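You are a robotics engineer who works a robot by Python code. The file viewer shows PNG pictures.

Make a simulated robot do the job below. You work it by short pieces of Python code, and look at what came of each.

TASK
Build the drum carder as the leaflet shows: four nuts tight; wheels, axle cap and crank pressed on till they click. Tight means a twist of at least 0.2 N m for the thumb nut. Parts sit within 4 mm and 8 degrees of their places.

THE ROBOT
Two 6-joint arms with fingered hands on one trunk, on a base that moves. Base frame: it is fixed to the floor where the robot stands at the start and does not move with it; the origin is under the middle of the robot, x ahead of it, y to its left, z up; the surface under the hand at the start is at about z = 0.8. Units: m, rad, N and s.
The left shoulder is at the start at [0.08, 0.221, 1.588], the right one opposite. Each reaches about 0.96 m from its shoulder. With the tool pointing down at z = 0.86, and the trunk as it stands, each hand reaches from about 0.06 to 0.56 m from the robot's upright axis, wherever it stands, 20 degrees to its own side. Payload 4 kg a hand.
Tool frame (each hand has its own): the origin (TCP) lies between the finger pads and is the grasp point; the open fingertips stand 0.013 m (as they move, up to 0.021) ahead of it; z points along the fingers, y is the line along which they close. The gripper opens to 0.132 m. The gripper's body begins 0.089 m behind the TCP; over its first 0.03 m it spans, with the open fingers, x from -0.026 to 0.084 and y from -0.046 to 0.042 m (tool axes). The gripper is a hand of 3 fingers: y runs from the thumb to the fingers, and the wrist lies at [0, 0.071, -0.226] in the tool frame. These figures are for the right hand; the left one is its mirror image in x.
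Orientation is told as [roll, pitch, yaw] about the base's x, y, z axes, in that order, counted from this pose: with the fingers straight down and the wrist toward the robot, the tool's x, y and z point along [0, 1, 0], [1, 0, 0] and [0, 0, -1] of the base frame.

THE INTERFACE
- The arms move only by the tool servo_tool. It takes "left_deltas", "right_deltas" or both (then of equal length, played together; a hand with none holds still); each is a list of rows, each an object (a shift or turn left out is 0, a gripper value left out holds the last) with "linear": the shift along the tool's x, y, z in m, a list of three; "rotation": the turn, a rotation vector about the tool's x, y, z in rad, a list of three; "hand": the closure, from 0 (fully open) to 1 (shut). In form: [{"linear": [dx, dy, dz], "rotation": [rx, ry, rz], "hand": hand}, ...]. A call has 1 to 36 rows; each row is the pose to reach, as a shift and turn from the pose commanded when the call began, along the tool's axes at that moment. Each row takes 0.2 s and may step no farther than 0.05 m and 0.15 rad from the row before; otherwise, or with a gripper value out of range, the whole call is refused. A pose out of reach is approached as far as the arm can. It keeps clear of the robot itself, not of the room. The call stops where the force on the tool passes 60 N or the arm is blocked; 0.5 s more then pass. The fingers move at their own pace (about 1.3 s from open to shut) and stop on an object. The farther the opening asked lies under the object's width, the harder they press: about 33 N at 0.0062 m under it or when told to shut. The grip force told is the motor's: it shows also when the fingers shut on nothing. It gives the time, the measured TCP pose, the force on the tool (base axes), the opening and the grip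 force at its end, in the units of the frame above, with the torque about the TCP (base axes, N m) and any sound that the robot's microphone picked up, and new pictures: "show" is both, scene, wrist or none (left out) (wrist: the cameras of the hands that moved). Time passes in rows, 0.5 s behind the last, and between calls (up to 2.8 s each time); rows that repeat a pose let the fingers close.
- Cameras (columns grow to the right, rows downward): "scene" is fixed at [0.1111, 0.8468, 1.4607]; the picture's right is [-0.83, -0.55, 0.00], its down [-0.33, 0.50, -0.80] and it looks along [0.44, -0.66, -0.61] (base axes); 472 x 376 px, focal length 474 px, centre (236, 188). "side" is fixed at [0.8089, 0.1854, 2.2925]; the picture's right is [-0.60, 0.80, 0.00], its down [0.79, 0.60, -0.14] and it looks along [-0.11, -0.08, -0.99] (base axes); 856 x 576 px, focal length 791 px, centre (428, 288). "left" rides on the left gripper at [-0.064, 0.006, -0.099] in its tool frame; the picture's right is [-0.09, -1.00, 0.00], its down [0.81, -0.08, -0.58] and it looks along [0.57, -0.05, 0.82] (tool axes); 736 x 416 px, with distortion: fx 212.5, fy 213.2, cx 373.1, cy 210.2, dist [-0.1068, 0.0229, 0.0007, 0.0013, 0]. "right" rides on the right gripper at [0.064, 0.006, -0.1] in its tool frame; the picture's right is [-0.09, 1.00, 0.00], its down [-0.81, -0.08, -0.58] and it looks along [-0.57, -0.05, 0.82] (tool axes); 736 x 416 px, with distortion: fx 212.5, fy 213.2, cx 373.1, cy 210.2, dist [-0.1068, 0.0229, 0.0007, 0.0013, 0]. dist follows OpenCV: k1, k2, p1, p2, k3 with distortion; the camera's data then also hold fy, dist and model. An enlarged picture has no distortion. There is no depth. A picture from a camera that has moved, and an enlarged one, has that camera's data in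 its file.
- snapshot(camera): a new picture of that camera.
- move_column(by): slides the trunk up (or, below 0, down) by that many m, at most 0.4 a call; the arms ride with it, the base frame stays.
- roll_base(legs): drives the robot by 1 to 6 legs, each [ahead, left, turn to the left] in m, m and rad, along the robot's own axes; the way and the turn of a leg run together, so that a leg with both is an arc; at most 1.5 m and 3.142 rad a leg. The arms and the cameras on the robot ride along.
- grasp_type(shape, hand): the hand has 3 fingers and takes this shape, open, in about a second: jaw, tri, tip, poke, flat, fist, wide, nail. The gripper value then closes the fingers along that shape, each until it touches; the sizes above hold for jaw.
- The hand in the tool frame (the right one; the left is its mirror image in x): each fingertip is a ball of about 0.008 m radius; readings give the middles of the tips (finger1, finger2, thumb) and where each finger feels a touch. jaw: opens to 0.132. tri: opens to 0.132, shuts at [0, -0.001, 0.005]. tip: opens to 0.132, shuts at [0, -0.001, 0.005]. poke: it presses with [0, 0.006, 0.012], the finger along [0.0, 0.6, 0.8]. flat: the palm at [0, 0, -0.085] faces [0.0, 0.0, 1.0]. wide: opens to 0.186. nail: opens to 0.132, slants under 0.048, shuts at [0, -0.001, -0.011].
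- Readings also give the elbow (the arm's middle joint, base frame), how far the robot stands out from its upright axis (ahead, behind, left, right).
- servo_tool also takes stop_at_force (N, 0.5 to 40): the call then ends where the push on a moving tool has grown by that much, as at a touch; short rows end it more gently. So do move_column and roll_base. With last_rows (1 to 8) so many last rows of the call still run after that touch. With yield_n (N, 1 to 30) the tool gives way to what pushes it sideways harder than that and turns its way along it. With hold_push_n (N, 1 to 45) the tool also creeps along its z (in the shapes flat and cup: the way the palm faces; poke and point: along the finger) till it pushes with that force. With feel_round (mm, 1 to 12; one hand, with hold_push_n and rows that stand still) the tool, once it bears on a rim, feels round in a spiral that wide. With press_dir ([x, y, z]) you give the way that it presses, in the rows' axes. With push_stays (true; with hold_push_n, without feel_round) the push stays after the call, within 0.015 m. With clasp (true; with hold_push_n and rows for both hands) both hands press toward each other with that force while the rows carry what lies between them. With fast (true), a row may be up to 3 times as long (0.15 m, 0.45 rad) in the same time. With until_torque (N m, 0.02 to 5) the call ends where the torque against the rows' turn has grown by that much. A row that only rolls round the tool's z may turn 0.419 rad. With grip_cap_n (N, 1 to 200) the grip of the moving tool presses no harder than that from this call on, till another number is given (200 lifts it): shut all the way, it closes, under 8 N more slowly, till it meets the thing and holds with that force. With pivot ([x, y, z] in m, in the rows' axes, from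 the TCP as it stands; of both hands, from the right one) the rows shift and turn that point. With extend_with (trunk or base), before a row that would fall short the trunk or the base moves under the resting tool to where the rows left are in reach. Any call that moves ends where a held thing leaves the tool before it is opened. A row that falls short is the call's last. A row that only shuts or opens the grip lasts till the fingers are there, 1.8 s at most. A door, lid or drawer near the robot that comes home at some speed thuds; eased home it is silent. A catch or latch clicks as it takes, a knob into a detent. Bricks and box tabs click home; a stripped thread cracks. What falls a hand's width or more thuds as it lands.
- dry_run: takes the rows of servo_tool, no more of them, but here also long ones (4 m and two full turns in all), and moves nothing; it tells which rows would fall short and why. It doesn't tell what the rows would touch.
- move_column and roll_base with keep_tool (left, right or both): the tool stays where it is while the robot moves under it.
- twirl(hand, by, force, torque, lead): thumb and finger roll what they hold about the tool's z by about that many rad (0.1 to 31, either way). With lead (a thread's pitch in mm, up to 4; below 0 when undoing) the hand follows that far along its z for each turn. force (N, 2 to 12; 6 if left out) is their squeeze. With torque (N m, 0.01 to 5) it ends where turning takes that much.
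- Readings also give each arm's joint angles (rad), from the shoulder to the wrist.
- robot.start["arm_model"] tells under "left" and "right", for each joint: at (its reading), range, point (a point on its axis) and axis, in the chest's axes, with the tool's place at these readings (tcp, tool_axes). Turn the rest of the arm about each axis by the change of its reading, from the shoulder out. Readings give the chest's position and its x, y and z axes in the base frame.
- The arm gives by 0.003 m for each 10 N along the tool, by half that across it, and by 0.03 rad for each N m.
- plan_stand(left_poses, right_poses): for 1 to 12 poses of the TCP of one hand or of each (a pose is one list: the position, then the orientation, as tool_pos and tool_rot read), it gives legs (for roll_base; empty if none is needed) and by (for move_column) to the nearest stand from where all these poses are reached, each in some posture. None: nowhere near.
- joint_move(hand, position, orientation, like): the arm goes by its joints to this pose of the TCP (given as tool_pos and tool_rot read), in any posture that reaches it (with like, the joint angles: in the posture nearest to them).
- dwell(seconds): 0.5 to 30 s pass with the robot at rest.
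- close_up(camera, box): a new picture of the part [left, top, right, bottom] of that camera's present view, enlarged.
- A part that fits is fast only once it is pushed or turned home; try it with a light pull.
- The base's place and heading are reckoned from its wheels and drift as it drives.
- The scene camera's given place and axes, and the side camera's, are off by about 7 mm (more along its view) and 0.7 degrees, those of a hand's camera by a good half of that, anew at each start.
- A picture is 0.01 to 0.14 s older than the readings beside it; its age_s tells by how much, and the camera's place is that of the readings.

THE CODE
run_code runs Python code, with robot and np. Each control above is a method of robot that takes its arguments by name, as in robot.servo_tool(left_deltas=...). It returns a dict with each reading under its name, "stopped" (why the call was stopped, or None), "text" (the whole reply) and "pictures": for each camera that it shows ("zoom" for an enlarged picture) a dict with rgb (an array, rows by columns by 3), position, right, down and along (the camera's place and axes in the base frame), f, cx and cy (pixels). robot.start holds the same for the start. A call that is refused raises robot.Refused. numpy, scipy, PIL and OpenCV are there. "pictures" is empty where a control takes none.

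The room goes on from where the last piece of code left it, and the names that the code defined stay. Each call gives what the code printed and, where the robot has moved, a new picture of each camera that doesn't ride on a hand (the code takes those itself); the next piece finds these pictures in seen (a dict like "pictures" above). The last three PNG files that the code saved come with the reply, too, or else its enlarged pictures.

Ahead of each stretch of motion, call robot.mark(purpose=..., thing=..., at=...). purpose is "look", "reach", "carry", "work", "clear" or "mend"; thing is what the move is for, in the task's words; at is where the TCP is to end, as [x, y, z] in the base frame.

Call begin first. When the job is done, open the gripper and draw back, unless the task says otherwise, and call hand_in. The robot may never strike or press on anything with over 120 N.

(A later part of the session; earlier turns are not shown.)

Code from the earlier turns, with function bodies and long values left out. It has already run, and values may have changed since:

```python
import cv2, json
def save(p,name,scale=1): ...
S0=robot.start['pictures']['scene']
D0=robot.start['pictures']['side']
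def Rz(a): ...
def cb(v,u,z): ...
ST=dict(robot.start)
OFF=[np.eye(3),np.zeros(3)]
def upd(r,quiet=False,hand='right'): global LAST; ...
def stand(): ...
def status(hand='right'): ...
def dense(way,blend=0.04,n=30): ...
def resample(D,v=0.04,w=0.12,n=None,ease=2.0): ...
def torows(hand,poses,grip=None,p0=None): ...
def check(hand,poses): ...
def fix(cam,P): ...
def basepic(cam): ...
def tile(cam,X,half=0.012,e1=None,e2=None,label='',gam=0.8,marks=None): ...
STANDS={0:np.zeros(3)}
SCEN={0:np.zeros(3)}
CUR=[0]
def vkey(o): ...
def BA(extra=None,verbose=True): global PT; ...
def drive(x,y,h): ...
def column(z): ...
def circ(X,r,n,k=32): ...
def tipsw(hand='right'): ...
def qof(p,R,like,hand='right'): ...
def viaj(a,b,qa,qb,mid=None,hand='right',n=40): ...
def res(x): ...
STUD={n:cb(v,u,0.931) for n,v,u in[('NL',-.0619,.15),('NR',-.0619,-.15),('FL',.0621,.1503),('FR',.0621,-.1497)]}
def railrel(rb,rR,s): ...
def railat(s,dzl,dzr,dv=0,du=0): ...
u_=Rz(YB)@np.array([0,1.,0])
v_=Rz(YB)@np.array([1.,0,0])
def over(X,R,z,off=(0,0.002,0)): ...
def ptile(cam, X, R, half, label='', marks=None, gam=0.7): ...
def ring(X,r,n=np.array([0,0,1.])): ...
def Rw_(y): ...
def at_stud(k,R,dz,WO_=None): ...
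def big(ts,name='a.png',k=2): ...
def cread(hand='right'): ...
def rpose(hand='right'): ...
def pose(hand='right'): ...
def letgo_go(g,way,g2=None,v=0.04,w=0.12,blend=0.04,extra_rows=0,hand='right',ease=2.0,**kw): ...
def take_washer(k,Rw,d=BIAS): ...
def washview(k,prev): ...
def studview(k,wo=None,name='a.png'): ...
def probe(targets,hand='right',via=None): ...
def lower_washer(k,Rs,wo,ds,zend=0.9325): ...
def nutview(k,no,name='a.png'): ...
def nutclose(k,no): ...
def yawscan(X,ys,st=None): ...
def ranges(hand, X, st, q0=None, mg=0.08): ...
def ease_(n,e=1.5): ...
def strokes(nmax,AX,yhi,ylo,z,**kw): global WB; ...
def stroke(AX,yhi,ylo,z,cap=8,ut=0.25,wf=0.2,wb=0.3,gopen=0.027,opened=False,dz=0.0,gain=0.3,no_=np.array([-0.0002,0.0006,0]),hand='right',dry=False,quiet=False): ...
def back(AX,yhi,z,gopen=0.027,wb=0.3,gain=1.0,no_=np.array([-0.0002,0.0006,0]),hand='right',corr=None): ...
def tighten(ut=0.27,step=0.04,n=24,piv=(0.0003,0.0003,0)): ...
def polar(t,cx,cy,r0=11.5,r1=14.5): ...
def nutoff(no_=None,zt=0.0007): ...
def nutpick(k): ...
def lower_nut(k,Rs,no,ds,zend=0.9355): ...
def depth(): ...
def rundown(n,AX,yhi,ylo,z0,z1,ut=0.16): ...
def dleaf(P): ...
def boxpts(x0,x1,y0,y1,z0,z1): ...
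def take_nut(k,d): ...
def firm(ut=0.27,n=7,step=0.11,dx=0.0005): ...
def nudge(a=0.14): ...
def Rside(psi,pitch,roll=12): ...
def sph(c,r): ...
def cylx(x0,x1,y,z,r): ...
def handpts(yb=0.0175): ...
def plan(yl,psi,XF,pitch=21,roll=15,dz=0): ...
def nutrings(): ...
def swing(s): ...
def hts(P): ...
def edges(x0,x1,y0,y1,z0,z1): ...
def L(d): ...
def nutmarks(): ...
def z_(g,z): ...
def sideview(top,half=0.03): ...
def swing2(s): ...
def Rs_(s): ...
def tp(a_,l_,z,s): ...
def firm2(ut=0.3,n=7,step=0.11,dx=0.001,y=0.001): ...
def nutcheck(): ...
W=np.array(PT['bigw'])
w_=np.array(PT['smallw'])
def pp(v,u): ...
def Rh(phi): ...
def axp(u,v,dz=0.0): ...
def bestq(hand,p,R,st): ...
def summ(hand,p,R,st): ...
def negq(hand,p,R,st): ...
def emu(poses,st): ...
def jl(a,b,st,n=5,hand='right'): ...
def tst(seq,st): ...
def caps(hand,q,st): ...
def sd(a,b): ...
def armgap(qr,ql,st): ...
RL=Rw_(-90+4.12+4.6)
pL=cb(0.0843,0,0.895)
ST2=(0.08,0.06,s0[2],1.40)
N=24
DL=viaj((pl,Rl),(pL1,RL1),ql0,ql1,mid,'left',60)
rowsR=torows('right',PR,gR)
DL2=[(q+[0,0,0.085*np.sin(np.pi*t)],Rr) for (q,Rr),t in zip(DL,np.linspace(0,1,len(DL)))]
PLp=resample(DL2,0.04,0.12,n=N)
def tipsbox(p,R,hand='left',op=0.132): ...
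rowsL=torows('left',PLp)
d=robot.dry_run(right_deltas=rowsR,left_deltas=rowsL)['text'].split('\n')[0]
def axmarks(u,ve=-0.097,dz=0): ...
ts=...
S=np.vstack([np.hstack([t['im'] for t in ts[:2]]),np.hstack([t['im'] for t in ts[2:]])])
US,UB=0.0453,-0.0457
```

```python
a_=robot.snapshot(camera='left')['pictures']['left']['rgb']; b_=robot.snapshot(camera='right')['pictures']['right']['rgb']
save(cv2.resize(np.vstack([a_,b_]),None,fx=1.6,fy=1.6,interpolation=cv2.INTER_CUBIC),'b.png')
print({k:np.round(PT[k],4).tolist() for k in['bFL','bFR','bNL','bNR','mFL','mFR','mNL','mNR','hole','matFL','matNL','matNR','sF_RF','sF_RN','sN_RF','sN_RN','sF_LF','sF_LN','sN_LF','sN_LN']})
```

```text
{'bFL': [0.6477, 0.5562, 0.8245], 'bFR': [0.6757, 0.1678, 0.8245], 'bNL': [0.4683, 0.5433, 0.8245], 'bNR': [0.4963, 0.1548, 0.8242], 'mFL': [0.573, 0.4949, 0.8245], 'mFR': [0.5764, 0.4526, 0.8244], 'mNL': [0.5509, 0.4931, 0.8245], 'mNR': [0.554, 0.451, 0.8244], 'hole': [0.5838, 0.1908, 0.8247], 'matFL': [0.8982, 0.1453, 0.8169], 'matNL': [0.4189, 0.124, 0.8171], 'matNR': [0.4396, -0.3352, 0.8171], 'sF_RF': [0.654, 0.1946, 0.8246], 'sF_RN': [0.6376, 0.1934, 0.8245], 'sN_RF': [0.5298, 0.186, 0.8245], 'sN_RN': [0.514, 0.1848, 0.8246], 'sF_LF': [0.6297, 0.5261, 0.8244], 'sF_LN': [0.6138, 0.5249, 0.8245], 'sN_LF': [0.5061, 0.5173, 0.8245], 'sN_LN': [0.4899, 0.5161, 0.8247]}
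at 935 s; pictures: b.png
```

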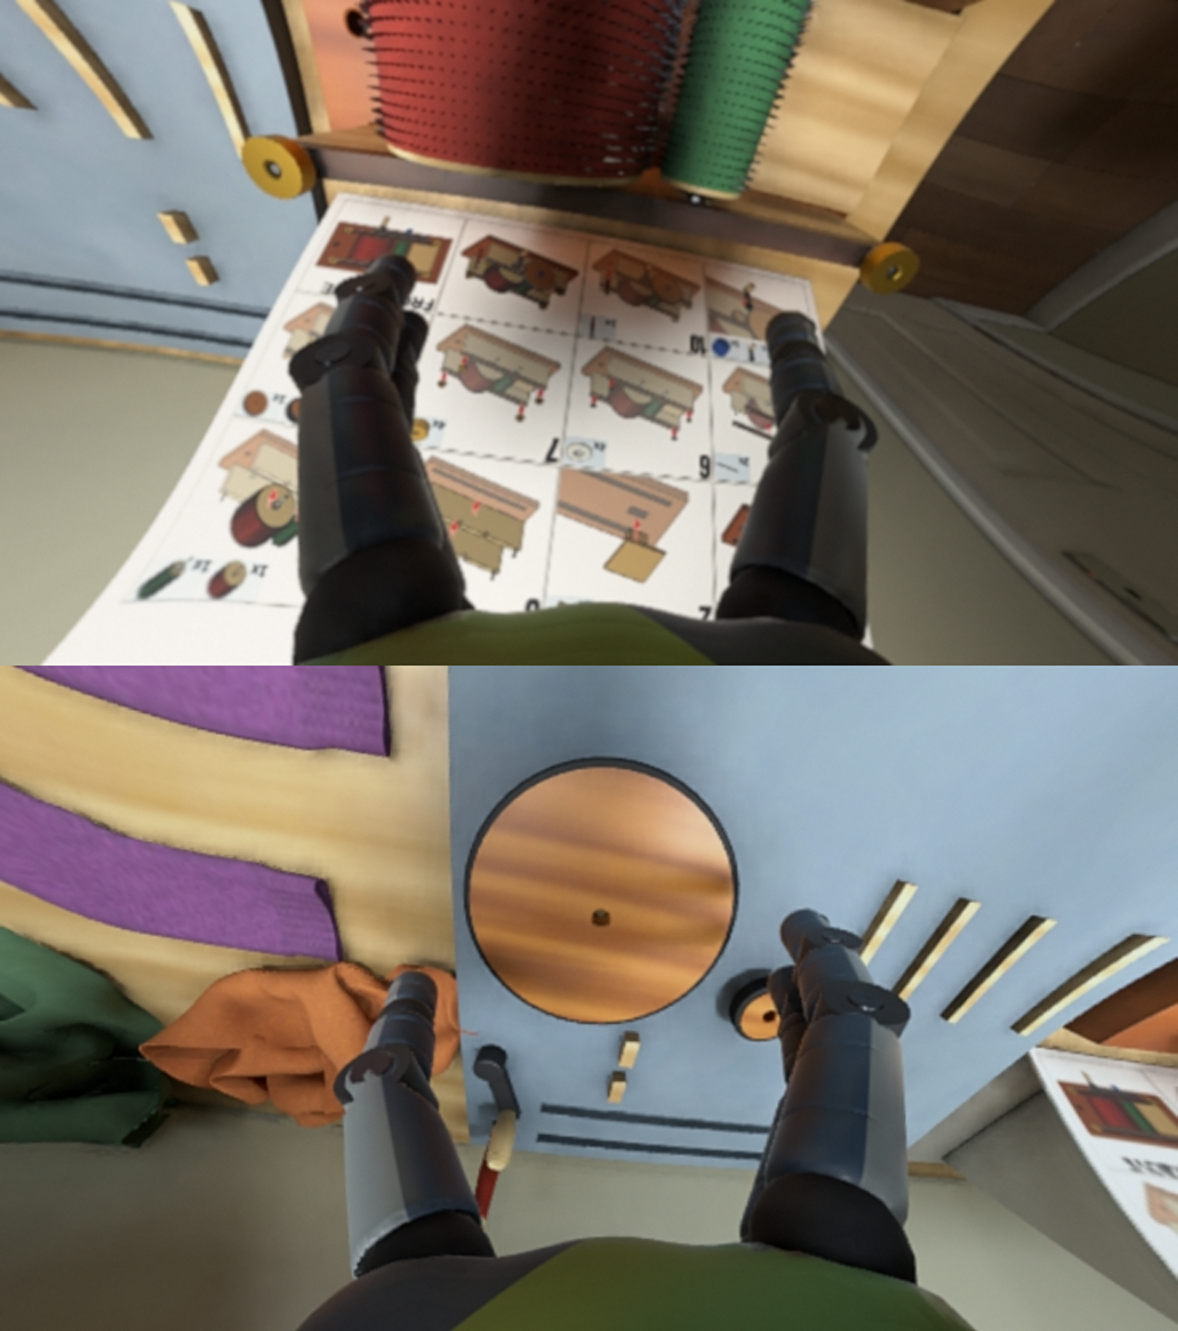

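```python
FLn=np.array([*STUD['FL'][:2],0.933])+[0.0022,0,0]; FRn=np.array([*STUD['FR'][:2],0.933])+[0.0022,0,0]
LM=[('right',W,0.005),('right',w_,0.005),('left',FRn,0.004),('left',FLn,0.004)]
ts=[tile(c,X,0.016,label=c,marks=[ring(X,r)]) for c,X,r in LM]+[tile('side',X,0.016,label='side',marks=[ring(X,r)]) for c,X,r in LM]
S=np.vstack([np.hstack([t['im'] for t in ts[:4]]),np.hstack([t['im'] for t in ts[4:]])]); save(cv2.resize(S,None,fx=1.5,fy=1.5,interpolation=cv2.INTER_CUBIC),'a.png')
```

```text
at 935 s; pictures: a.png
```

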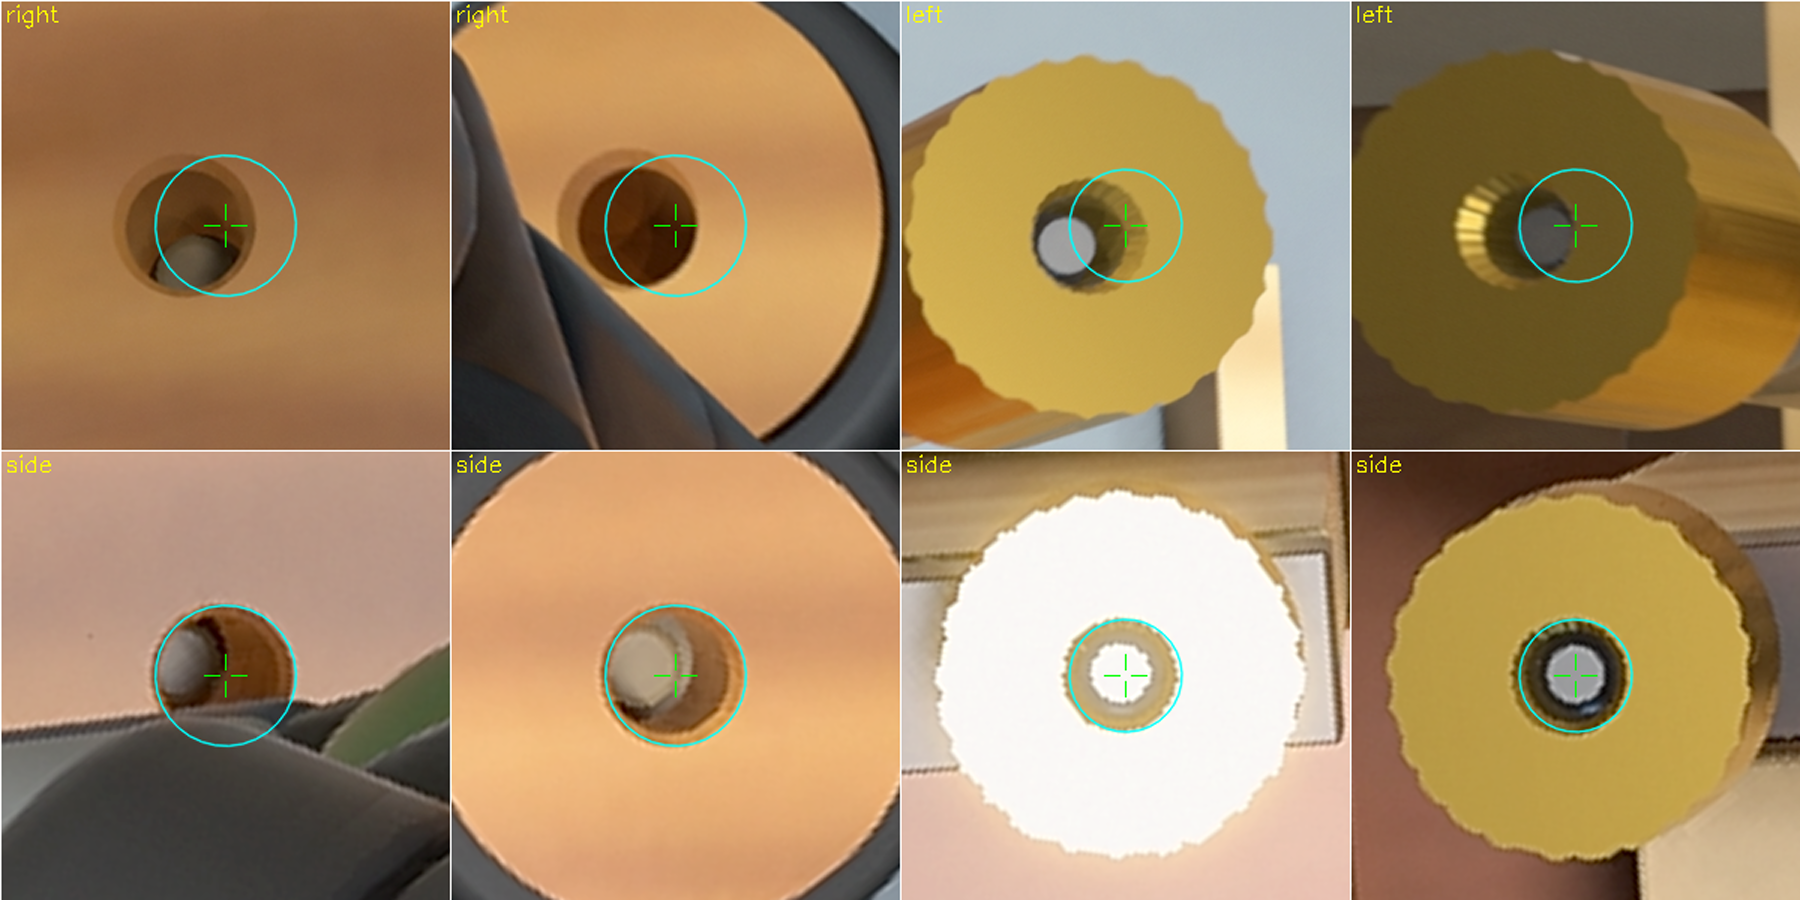

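```python
def adjust(th,t):
    Rr=Rz(th); OFF[0]=Rr@OFF[0]; OFF[1]=Rr@OFF[1]+np.array([t[0],t[1],0])
    e=OFF[0]@SCEN[CUR[0]]+OFF[1]-SCEN[CUR[0]]; STANDS[CUR[0]]=np.array([e[0],e[1],np.arctan2(OFF[0][1,0],OFF[0][0,0])])
adjust(-0.00145,(0.00007,-0.00204)); print(stand())
upd(robot.grasp_type(shape='wide',hand='right')); print(ST['right_fingertips'],ST['right_shape'])
p,R=pose(); T=tipsw(); cp=S0['position']
big([tile('scene',(T[0]+T[1])/2+[0,0,0.01],0.05,e1='v',marks=[circ(t,0.008,t-cp) for t in T]),tile('right',T[0],0.03,e1=R[:,1],e2=R[:,2],marks=[ring(T[0],0.008,R[:,0])]),tile('right',T[2],0.03,e1=R[:,1],e2=R[:,2],marks=[ring(T[2],0.008,R[:,0])])])
```

```text
(np.float64(0.08103052715122153), np.float64(0.0610853315109228), np.float64(0.3568518916086353), 1.3995)
t 935.6 stopped None | pos [ 0.665  -0.2438  0.8956] rpy [ 1.0000e-01 -1.2000e-01  1.0802e+02] F [-0.7, -0.1, -0.5] T [0.01, 0.04, 0.01] w 0.1847 gf 0.0 q [0.49, 0.117, 0.0, 1.833, -0.614, -1.592, -2.152]
[[0.0123, 0.1009, -0.0116], [-0.0121, 0.1011, -0.0123], [0.0004, -0.102, -0.0144]] wide
at 936 s; pictures: scene, side, a.png
```

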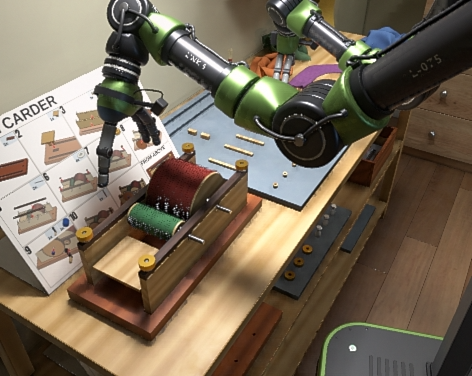

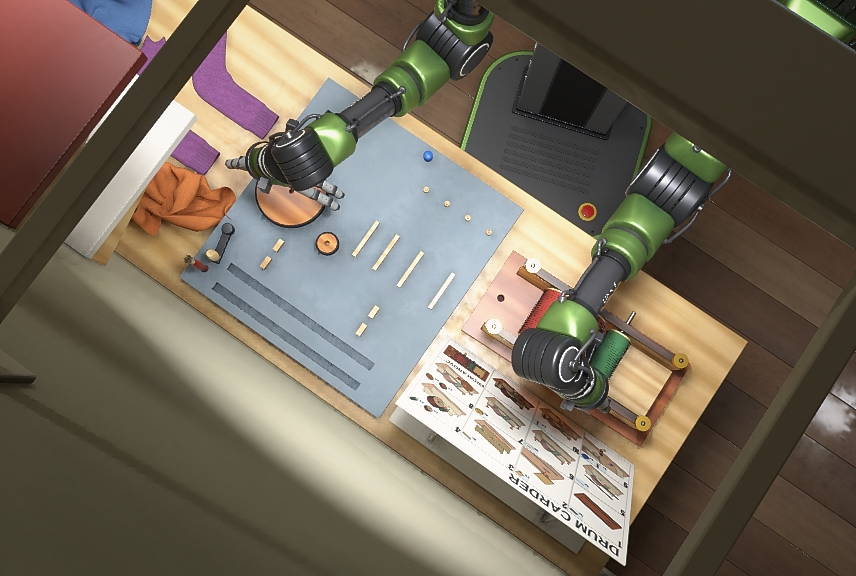

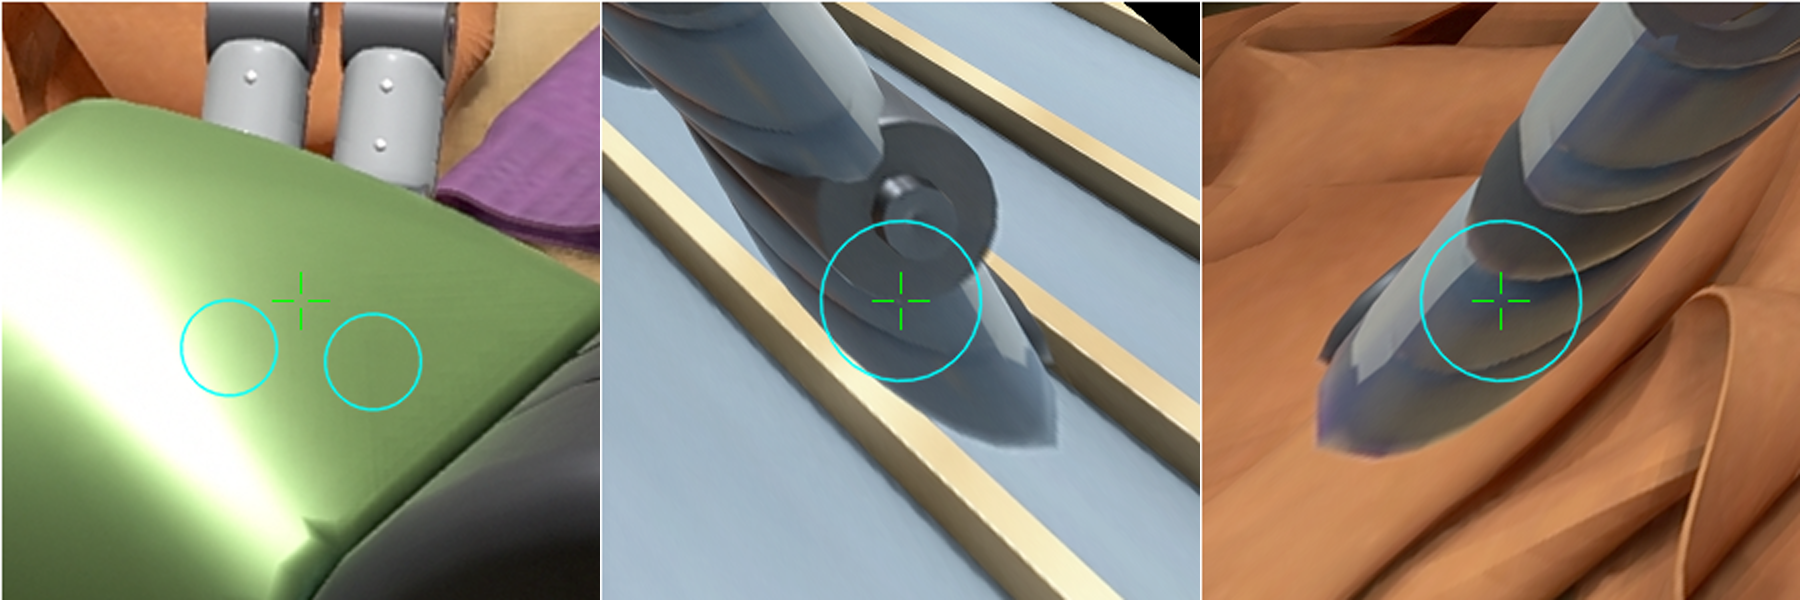

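```python
def gw(w): return float(np.clip(1-w/0.186,0,1))
p,R=pose(); pl,Rl=pose('left'); Rn=Rw_(108)
h=W.copy(); h[2]=0.858
pLg=pL+0.008*np.array(v_)
N=8
PR=resample(dense([(p,R),(h,Rn)]),n=N); PLp=resample(dense([(pl,Rl),(pLg+[0,0,0.06],RL),(pLg,RL)],0.01),n=N)
rowsR=torows('right',PR,gw(0.154)); rowsL=torows('left',PLp)
d=robot.dry_run(right_deltas=rowsR,left_deltas=rowsL)['text'].split('\n')[0]; print(d)
if d.startswith('every'):
    upd(robot.servo_tool(right_deltas=rowsR,left_deltas=rowsL)); status('left'); print(ST['right_fingertips'],ST['left_fingertips'])
    p,R=pose(); T=tipsw()
    big([ptile('right',W,R,0.012,'hole',marks=[ring(W,0.005)]),tile('right',T[0],0.03,e1=R[:,1],e2=R[:,2],marks=[ring(T[0],0.008,R[:,0])]),tile('right',T[2],0.03,e1=R[:,1],e2=R[:,2],marks=[ring(T[2],0.008,R[:,0])])]); print('hole in tool',R.T@(W-p))
    save(cv2.resize(basepic('left')['rgb'],None,fx=1.6,fy=1.6,interpolation=cv2.INTER_CUBIC),'b.png')
```

```text
every row is in reach
t 937.7 stopped None | pos [ 0.6636 -0.2448  0.8579] rpy [ 6.0000e-02 -1.3000e-01  1.0807e+02] F [0.4, 0.6, -1.2] T [0.02, 0.0, 0.0] w 0.1537 gf 0.0 q [0.492, 0.093, 0.0, 1.751, -0.616, -1.504, -2.091]
   > left joints allow a turn about the tool's z of: [1.396, -0.524]
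   > right joints allow a turn about the tool's z of: [0.873, -0.873]
t 937.7 stopped None | pos [0.6632 0.361  0.8946] rpy [ 2.000e-02 -9.000e-02 -8.129e+01] F [-0.2, -1.1, -0.1] T [0.02, 0.0, -0.04] w 0.132 gf 0.1 q [-0.356, 0.62, 0.0, 1.077, -0.702, -1.765, -1.531]
   > left joints allow a turn about the tool's z of: [1.396, -0.524]
   > right joints allow a turn about the tool's z of: [0.873, -0.873]
[[0.0124, 0.0849, -0.0009], [-0.0125, 0.0853, -0.0007], [0.0001, -0.0849, -0.0023]] [[-0.0119, 0.0741, 0.0054], [0.0122, 0.0745, 0.0059], [0.0, -0.0749, 0.0045]]
hole in tool [-0.00022197  0.0013231   0.01728356]
at 938 s; pictures: scene, side, a.png, b.png
```

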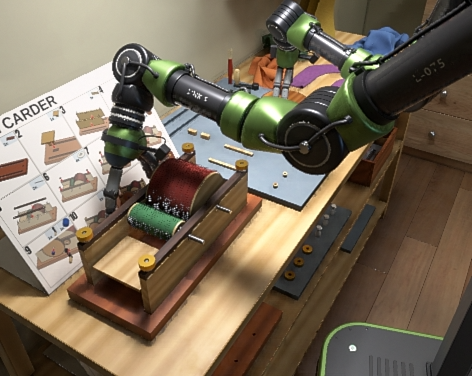

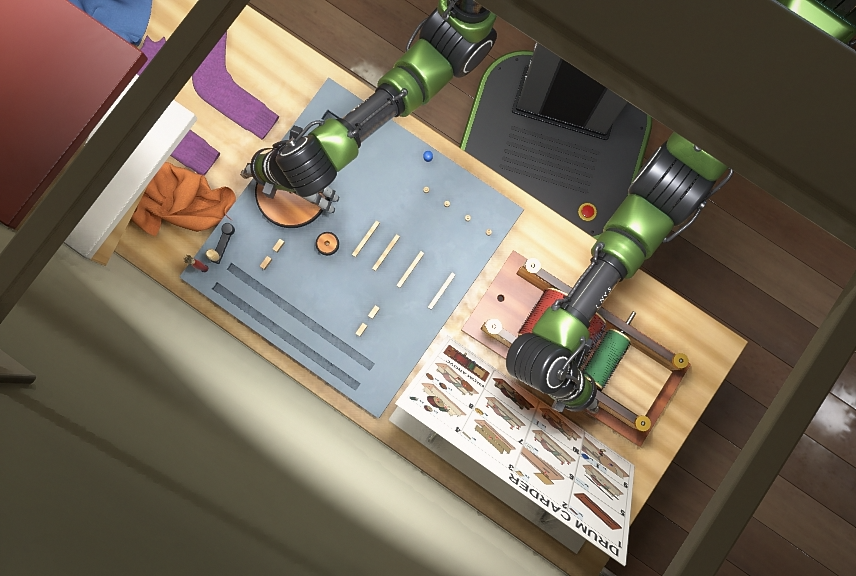

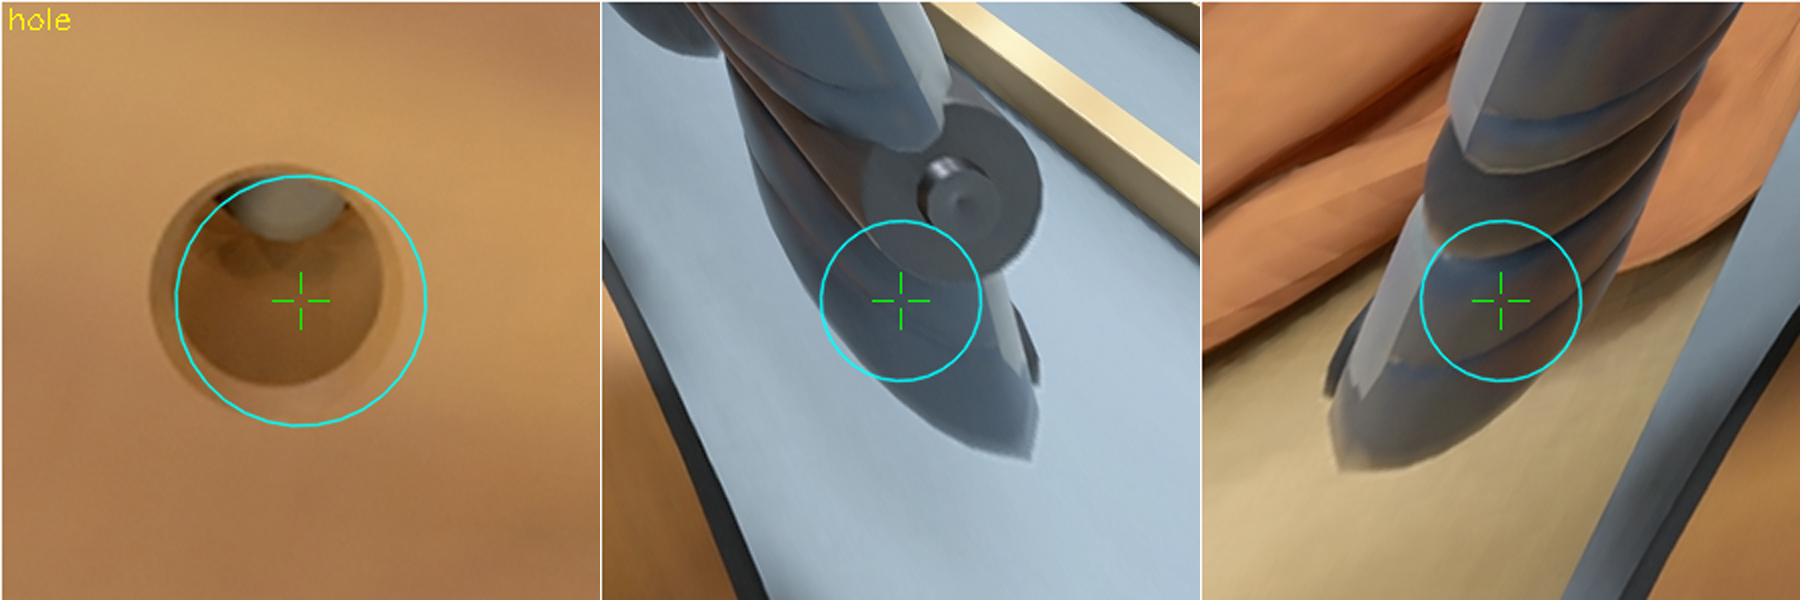

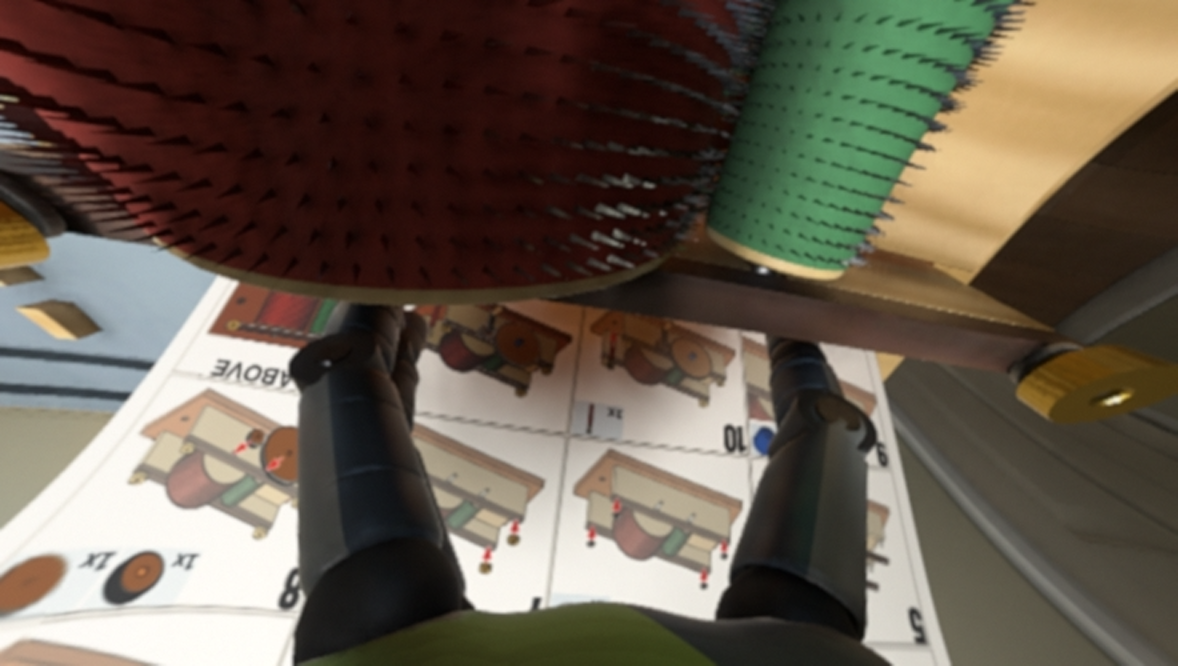

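```python
p,R=pose(); pl,Rl=pose('left'); g=p+R@np.array([0.0003,0.0003,0]); g[2]=0.8393
vl=(pl-cb(0,0,0))@v_; gl=pl+(0.0858-vl)*np.array(v_)
N=5
rowsR=torows('right',resample(dense([(p,R),(g,Rn)]),n=N,ease=1)); rowsL=torows('left',resample(dense([(pl,Rl),(gl,RL)]),n=N,ease=1))
upd(robot.servo_tool(right_deltas=rowsR,left_deltas=rowsL,stop_at_force=4)); status('left')
p,R=pose(); print('hole in tool',R.T@(W-p))
big([ptile('right',W,R,0.012,'hole',marks=[ring(W,0.005)])]+[tile('side',X,0.016,label='side',marks=[ring(X,0.004)]) for X in(np.array([*STUD['FR'][:2],0.933]),np.array([*STUD['FL'][:2],0.933]))])
```

```text
t 939.1 stopped None | pos [ 0.6632 -0.2439  0.8384] rpy [ 6.0000e-02 -1.0000e-01  1.0807e+02] F [0.7, -0.5, 0.3] T [-0.02, -0.02, 0.03] w 0.1536 gf 0.1 q [0.49, 0.086, 0.0, 1.705, -0.618, -1.461, -2.059]
   > left joints allow a turn about the tool's z of: [1.396, -0.524]
   > right joints allow a turn about the tool's z of: [0.873, -0.873]
t 939.1 stopped None | pos [0.6595 0.3605 0.8954] rpy [ 1.300e-01 -5.000e-02 -8.135e+01] F [-0.1, -0.6, 0.9] T [-0.01, -0.01, 0.02] w 0.132 gf 0.0 q [-0.36, 0.604, 0.0, 1.108, -0.703, -1.775, -1.539]
   > left joints allow a turn about the tool's z of: [1.396, -0.524]
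   > right joints allow a turn about the tool's z of: [0.873, -0.873]
hole in tool [-0.00037719  0.00031734 -0.00221363]
at 939 s; pictures: scene, side, a.png
```

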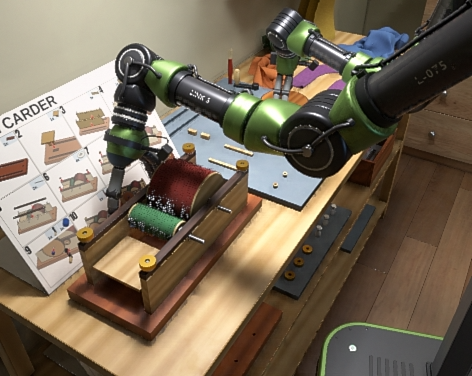

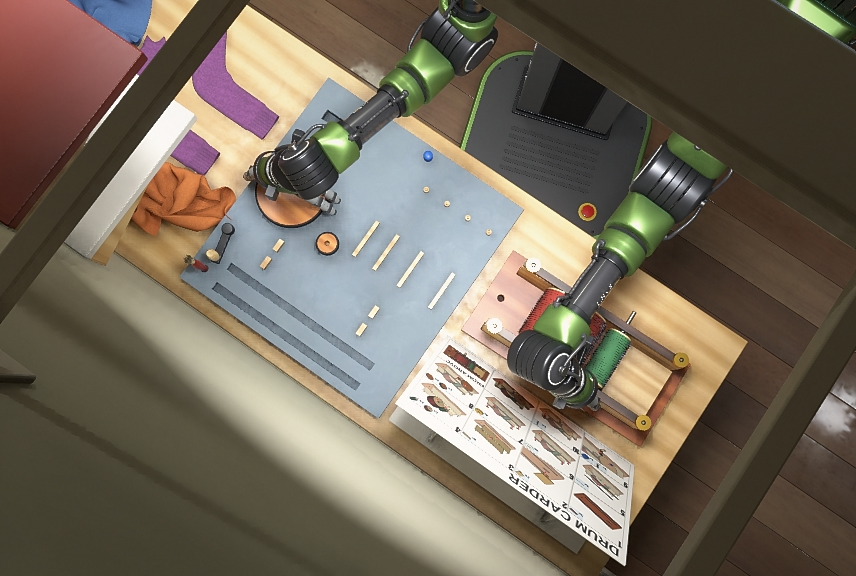

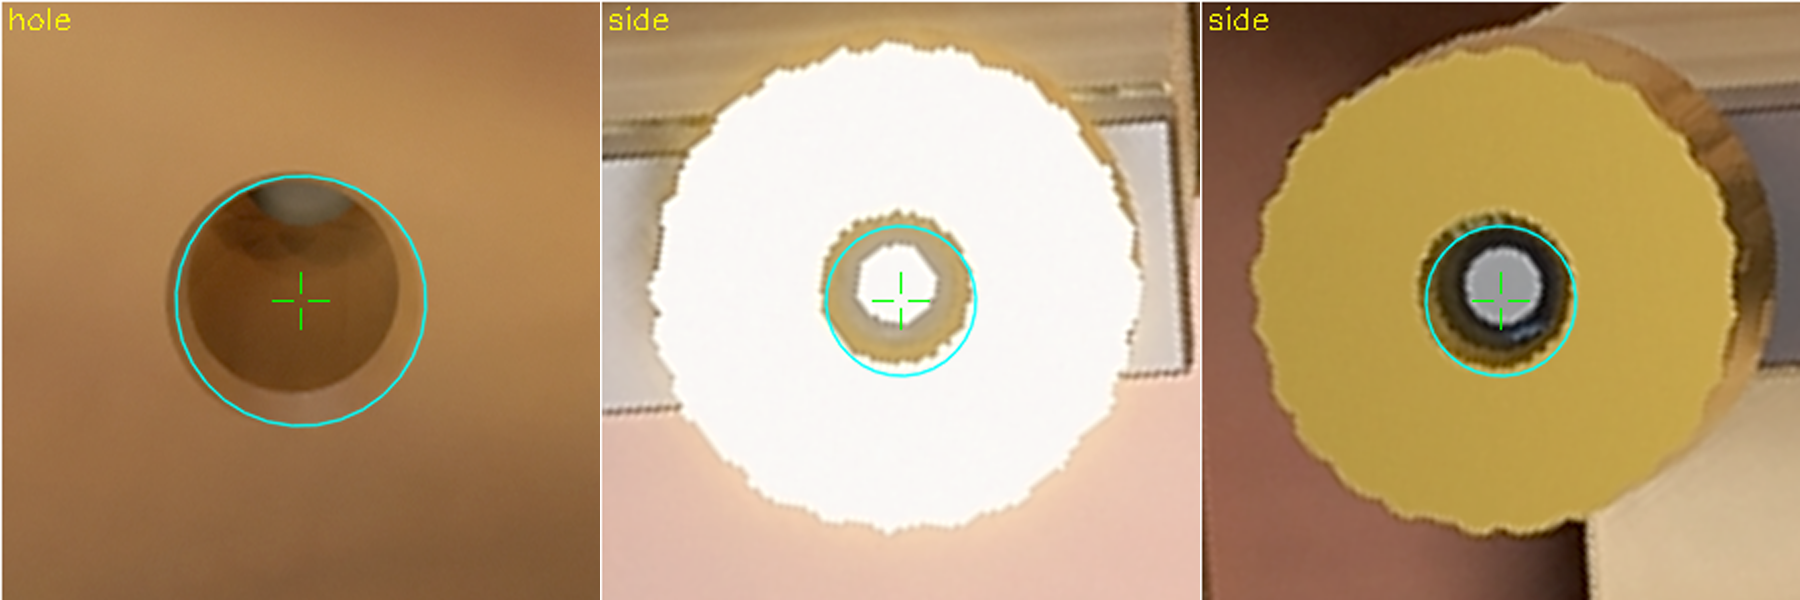

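```python
rows=[{'linear':[-0.0002,0.0001,-0.0016],'hand':gw(0.147)},{'linear':[-0.0002,0.0001,-0.0016],'hand':gw(0.147)},{'linear':[-0.0002,0.0001,-0.0016],'hand':gw(0.128)}]
upd(robot.servo_tool(right_deltas=rows,grip_cap_n=200)); print(ST['right_fingertips'])
p,R=pose(); print('hole in tool',R.T@(W-p)); T=tipsw()
big([ptile('right',W,R,0.012,'hole',marks=[ring(W,0.005)]),ptile('right',W,R,0.08,'wheel',marks=[ring(W,0.065)]),tile('side',W+R[:,1]*0.07,0.03,marks=[ring(W,0.065)])])
```

```text
t 941.0 stopped None | pos [ 0.663  -0.2445  0.84  ] rpy [9.0000e-02 2.4000e-01 1.0797e+02] F [0.8, -2.0, 0.4] T [-0.01, 0.0, -0.05] w 0.1271 gf 5.9 q [0.487, 0.086, 0.0, 1.709, -0.627, -1.463, -2.058]
   > right_touch: [[0.0105, 0.0696, 0.0018], [-0.0111, 0.0704, 0.0011], [0.0, -0.0665, 0.0007]]
   > right joints allow a turn about the tool's z of: [0.873, -0.873]
[[0.012, 0.0746, 0.0046], [-0.0124, 0.074, 0.0047], [0.0001, -0.0713, 0.0045]]
hole in tool [-0.00073022  0.00092908 -0.00062004]
at 941 s; pictures: scene, side, a.png
```

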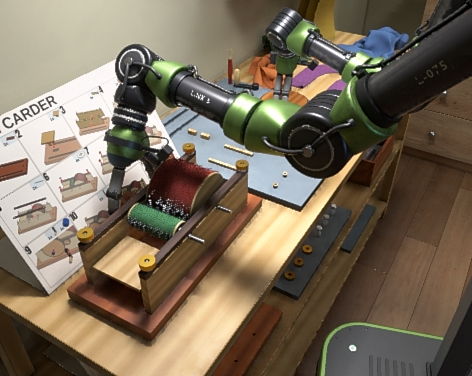

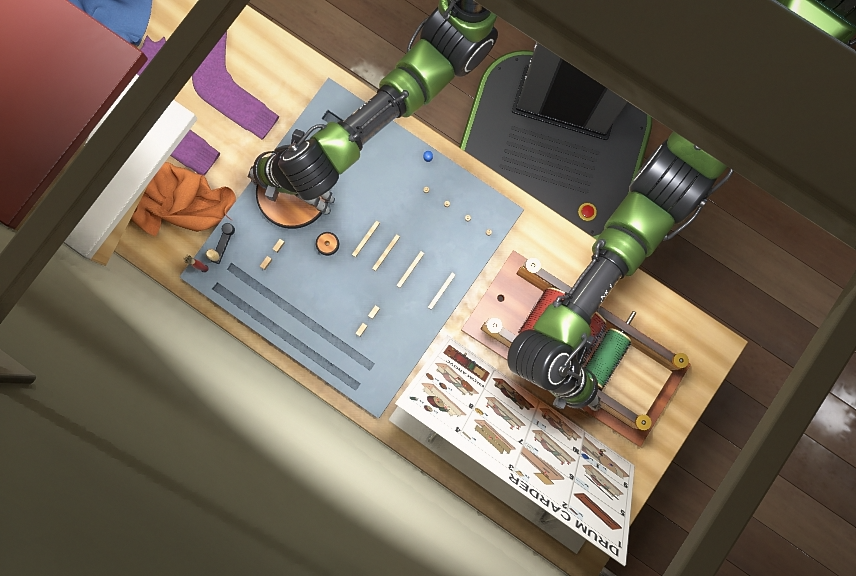

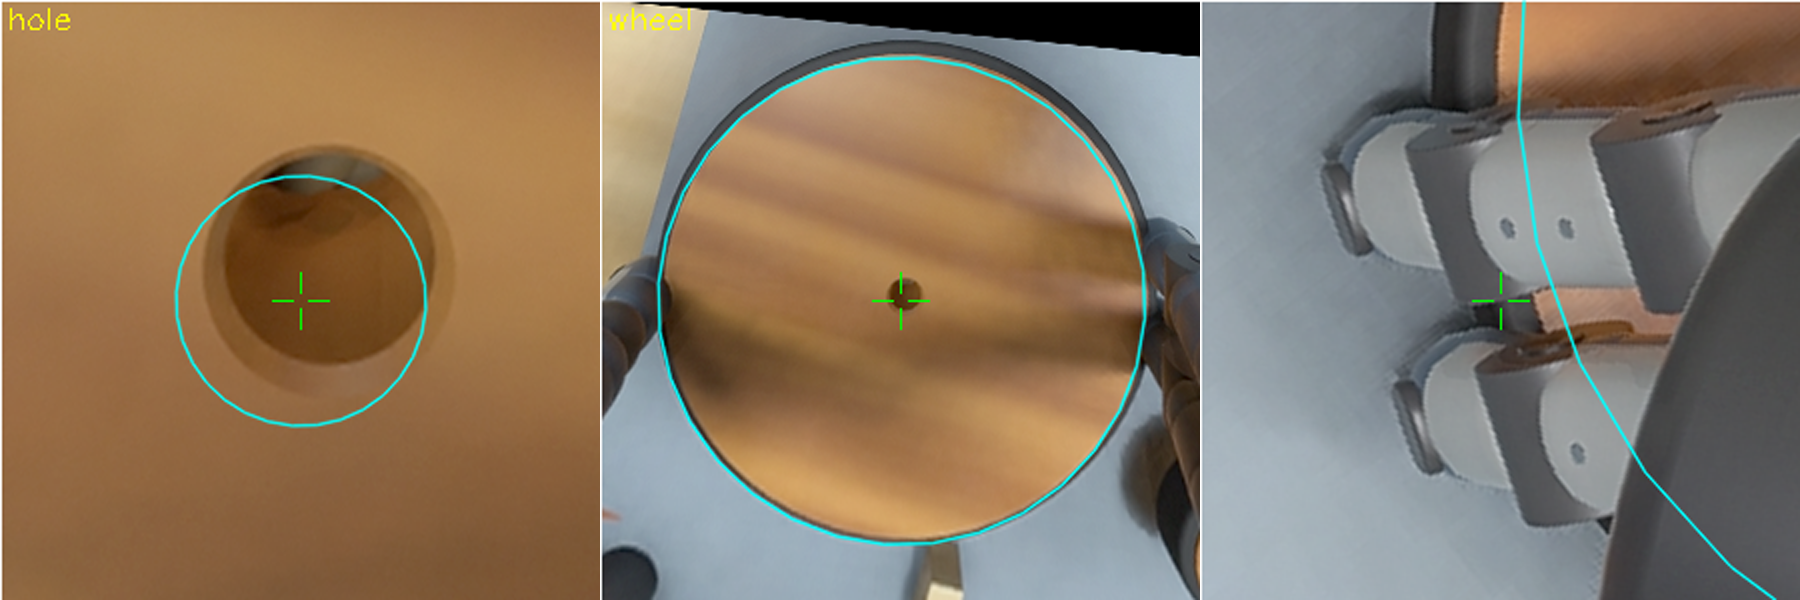

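```python
p,R=pose(); T=tipsw()
def prof(t,sg):
    c=p+R@np.array([0,0.002,0]); d=(t-c)*[1,1,0]; d/=np.linalg.norm(d); c[2]=W[2]
    return np.array([c+d*0.06,c+d*0.069,c+d*0.069-[0,0,0.012],c+d*0.06-[0,0,0.012]])
ts=[tile('right',T[0],0.025,e1='v',marks=[circ(T[0],0.008,T[0]-fix('right',basepic('right'))['position']),prof(T[0],1)]),tile('right',T[2],0.025,e1='v',marks=[circ(T[2],0.008,T[2]-fix('right',basepic('right'))['position']),prof(T[2],1)]),
 tile('scene',T[0],0.04,e1='v',marks=[circ(t,0.008,t-S0['position']) for t in T[:2]])]
big(ts)
ts=[tile('side',T[2],0.03,e1='v',marks=[circ(T[2],0.008,T[2]-D0['position'])]),tile('side',T[1],0.03,e1='v',marks=[circ(t,0.008,t-D0['position']) for t in T[:2]]+[prof(T[1],1)]),tile('scene',w_,0.03,e1='v',marks=[ring(w_,0.018),ring(w_-[0,0,0.012],0.022)])]
big(ts,'b.png')
```

```text
at 941 s; pictures: a.png, b.png
```

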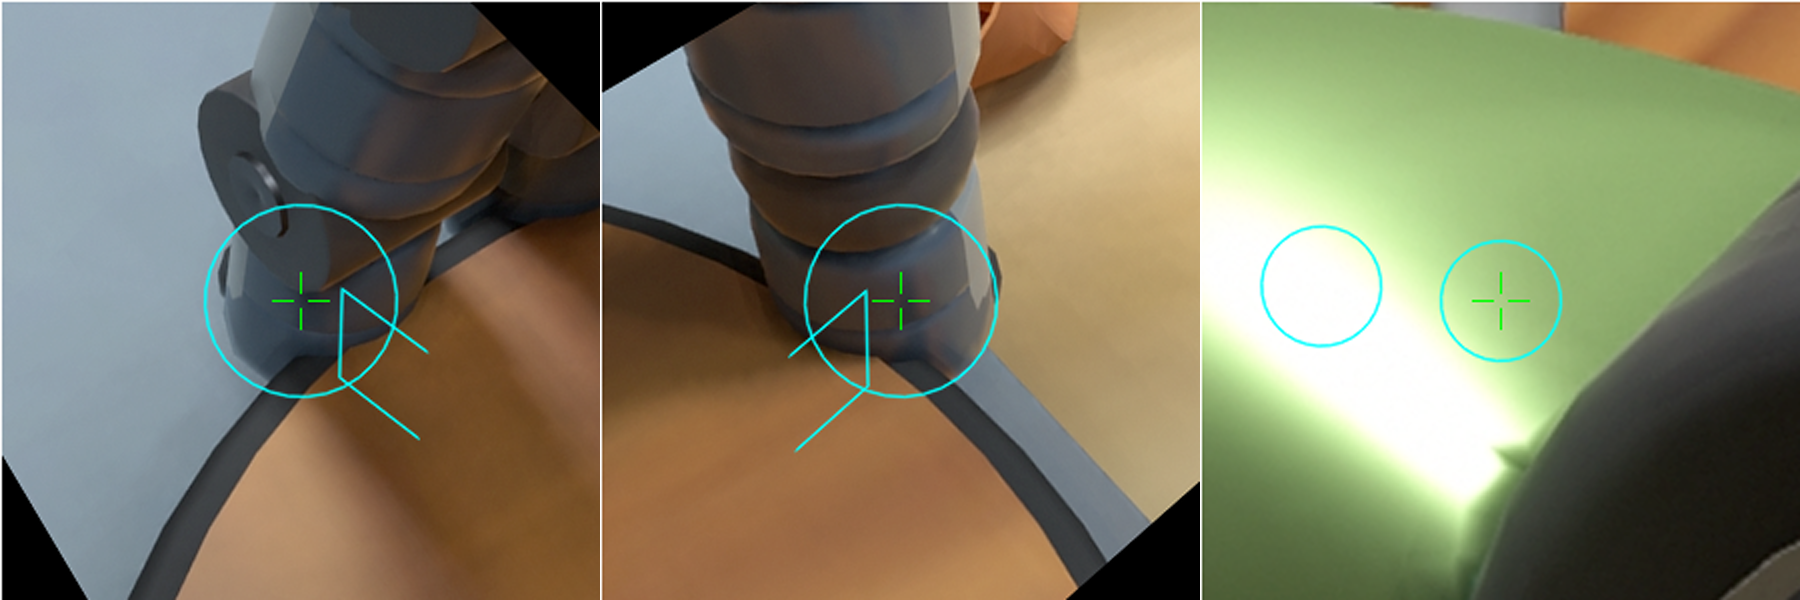

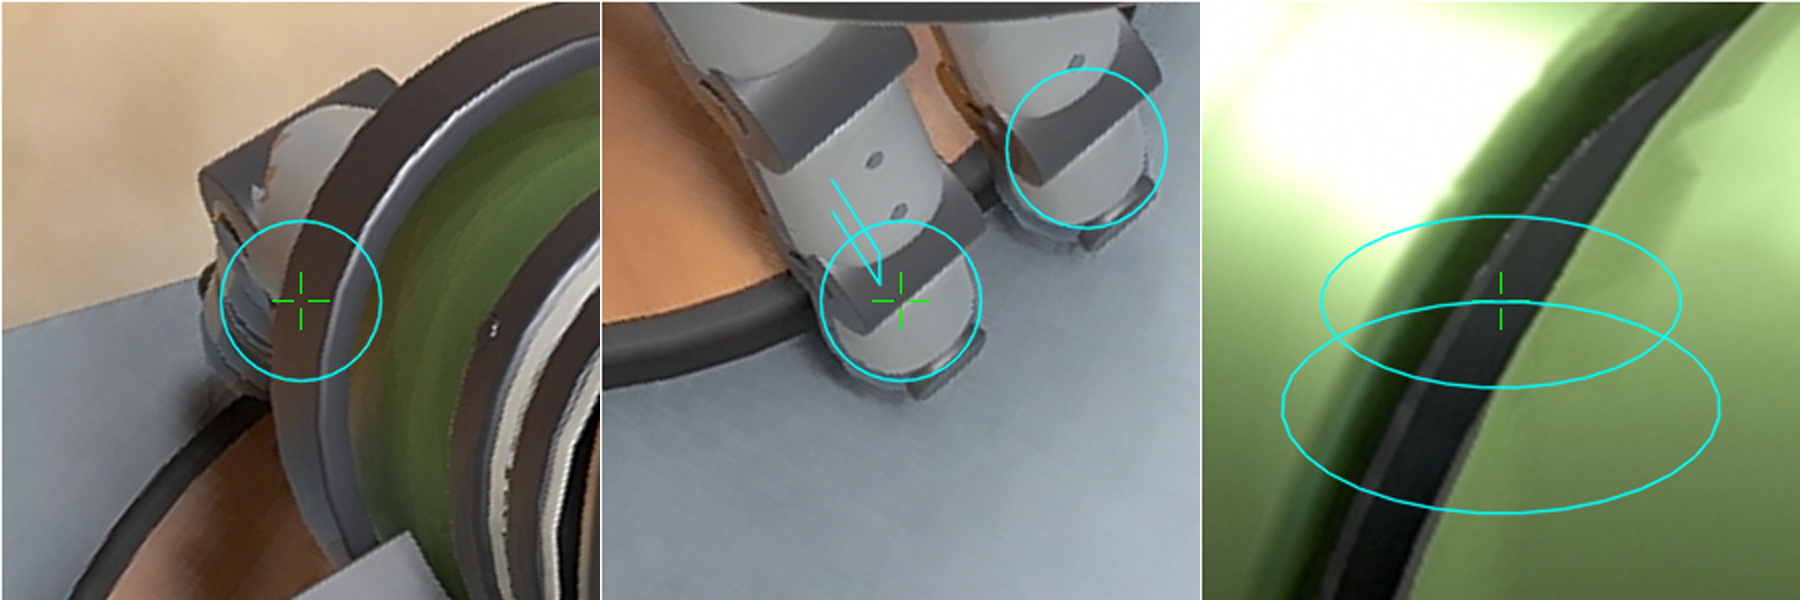

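```python
upd(robot.servo_tool(right_deltas=[{'hand':gw(0.118)}])); print(ST['right_fingertips'])
p,R=pose(); t1=ptile('right',W,R,0.012,'shut',marks=[ring(W,0.005)]); WI=R.T@(W-p); print(WI)
robot.mark(purpose='carry',thing='big wheel',at=[float(a) for a in axp(US,-0.082)])
upd(robot.servo_tool(right_deltas=[{'linear':[0,0,-z]} for z in(0.002,0.006,0.011,0.014)])); print(ST['right_fingertips'])
p,R=pose(); X=p+R@WI
big([t1,ptile('right',X,R,0.012,'lifted',marks=[ring(X,0.005,R[:,2])]),ptile('right',X,R,0.08,'wheel',marks=[ring(X,0.065,R[:,2])])])
```

```text
t 942.3 stopped None | pos [ 0.6639 -0.2452  0.8413] rpy [2.0000e-02 1.9000e-01 1.0797e+02] F [1.2, -4.3, 1.0] T [-0.02, -0.01, 0.0] w 0.1223 gf 25.6 q [0.489, 0.086, 0.0, 1.709, -0.623, -1.463, -2.059]
   > right_touch: [[0.0104, 0.0709, 0.0013], [-0.0109, 0.0719, 0.0013], [0.0002, -0.0662, 0.0015]]
   > right joints allow a turn about the tool's z of: [0.873, -0.873]
[[0.0122, 0.0736, 0.0055], [-0.0123, 0.0726, 0.0055], [0.0009, -0.0683, 0.0026]]
[-9.08957548e-05  1.83931923e-03  6.45811299e-04]
t 944.0 stopped stopped in row 4 (right hand): the held thing left the tool; the commanded pose is now the measured one | pos [ 0.6637 -0.2442  0.8566] rpy [4.0000e-02 1.0000e-02 1.0805e+02] F [-0.8, 0.1, 0.3] T [0.05, -0.01, -0.03] w 0.119 gf 0.0 q [0.489, 0.093, 0.0, 1.745, -0.62, -1.501, -2.086]
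   > right joints allow a turn about the tool's z of: [0.873, -0.873]
   > stopped in row 4 (right hand): the held thing left the tool; the commanded pose is now the measured one
[[0.012, 0.067, 0.0058], [-0.0121, 0.0676, 0.0051], [-0.0001, -0.0694, 0.0039]]
at 945 s; pictures: scene, side, a.png
```

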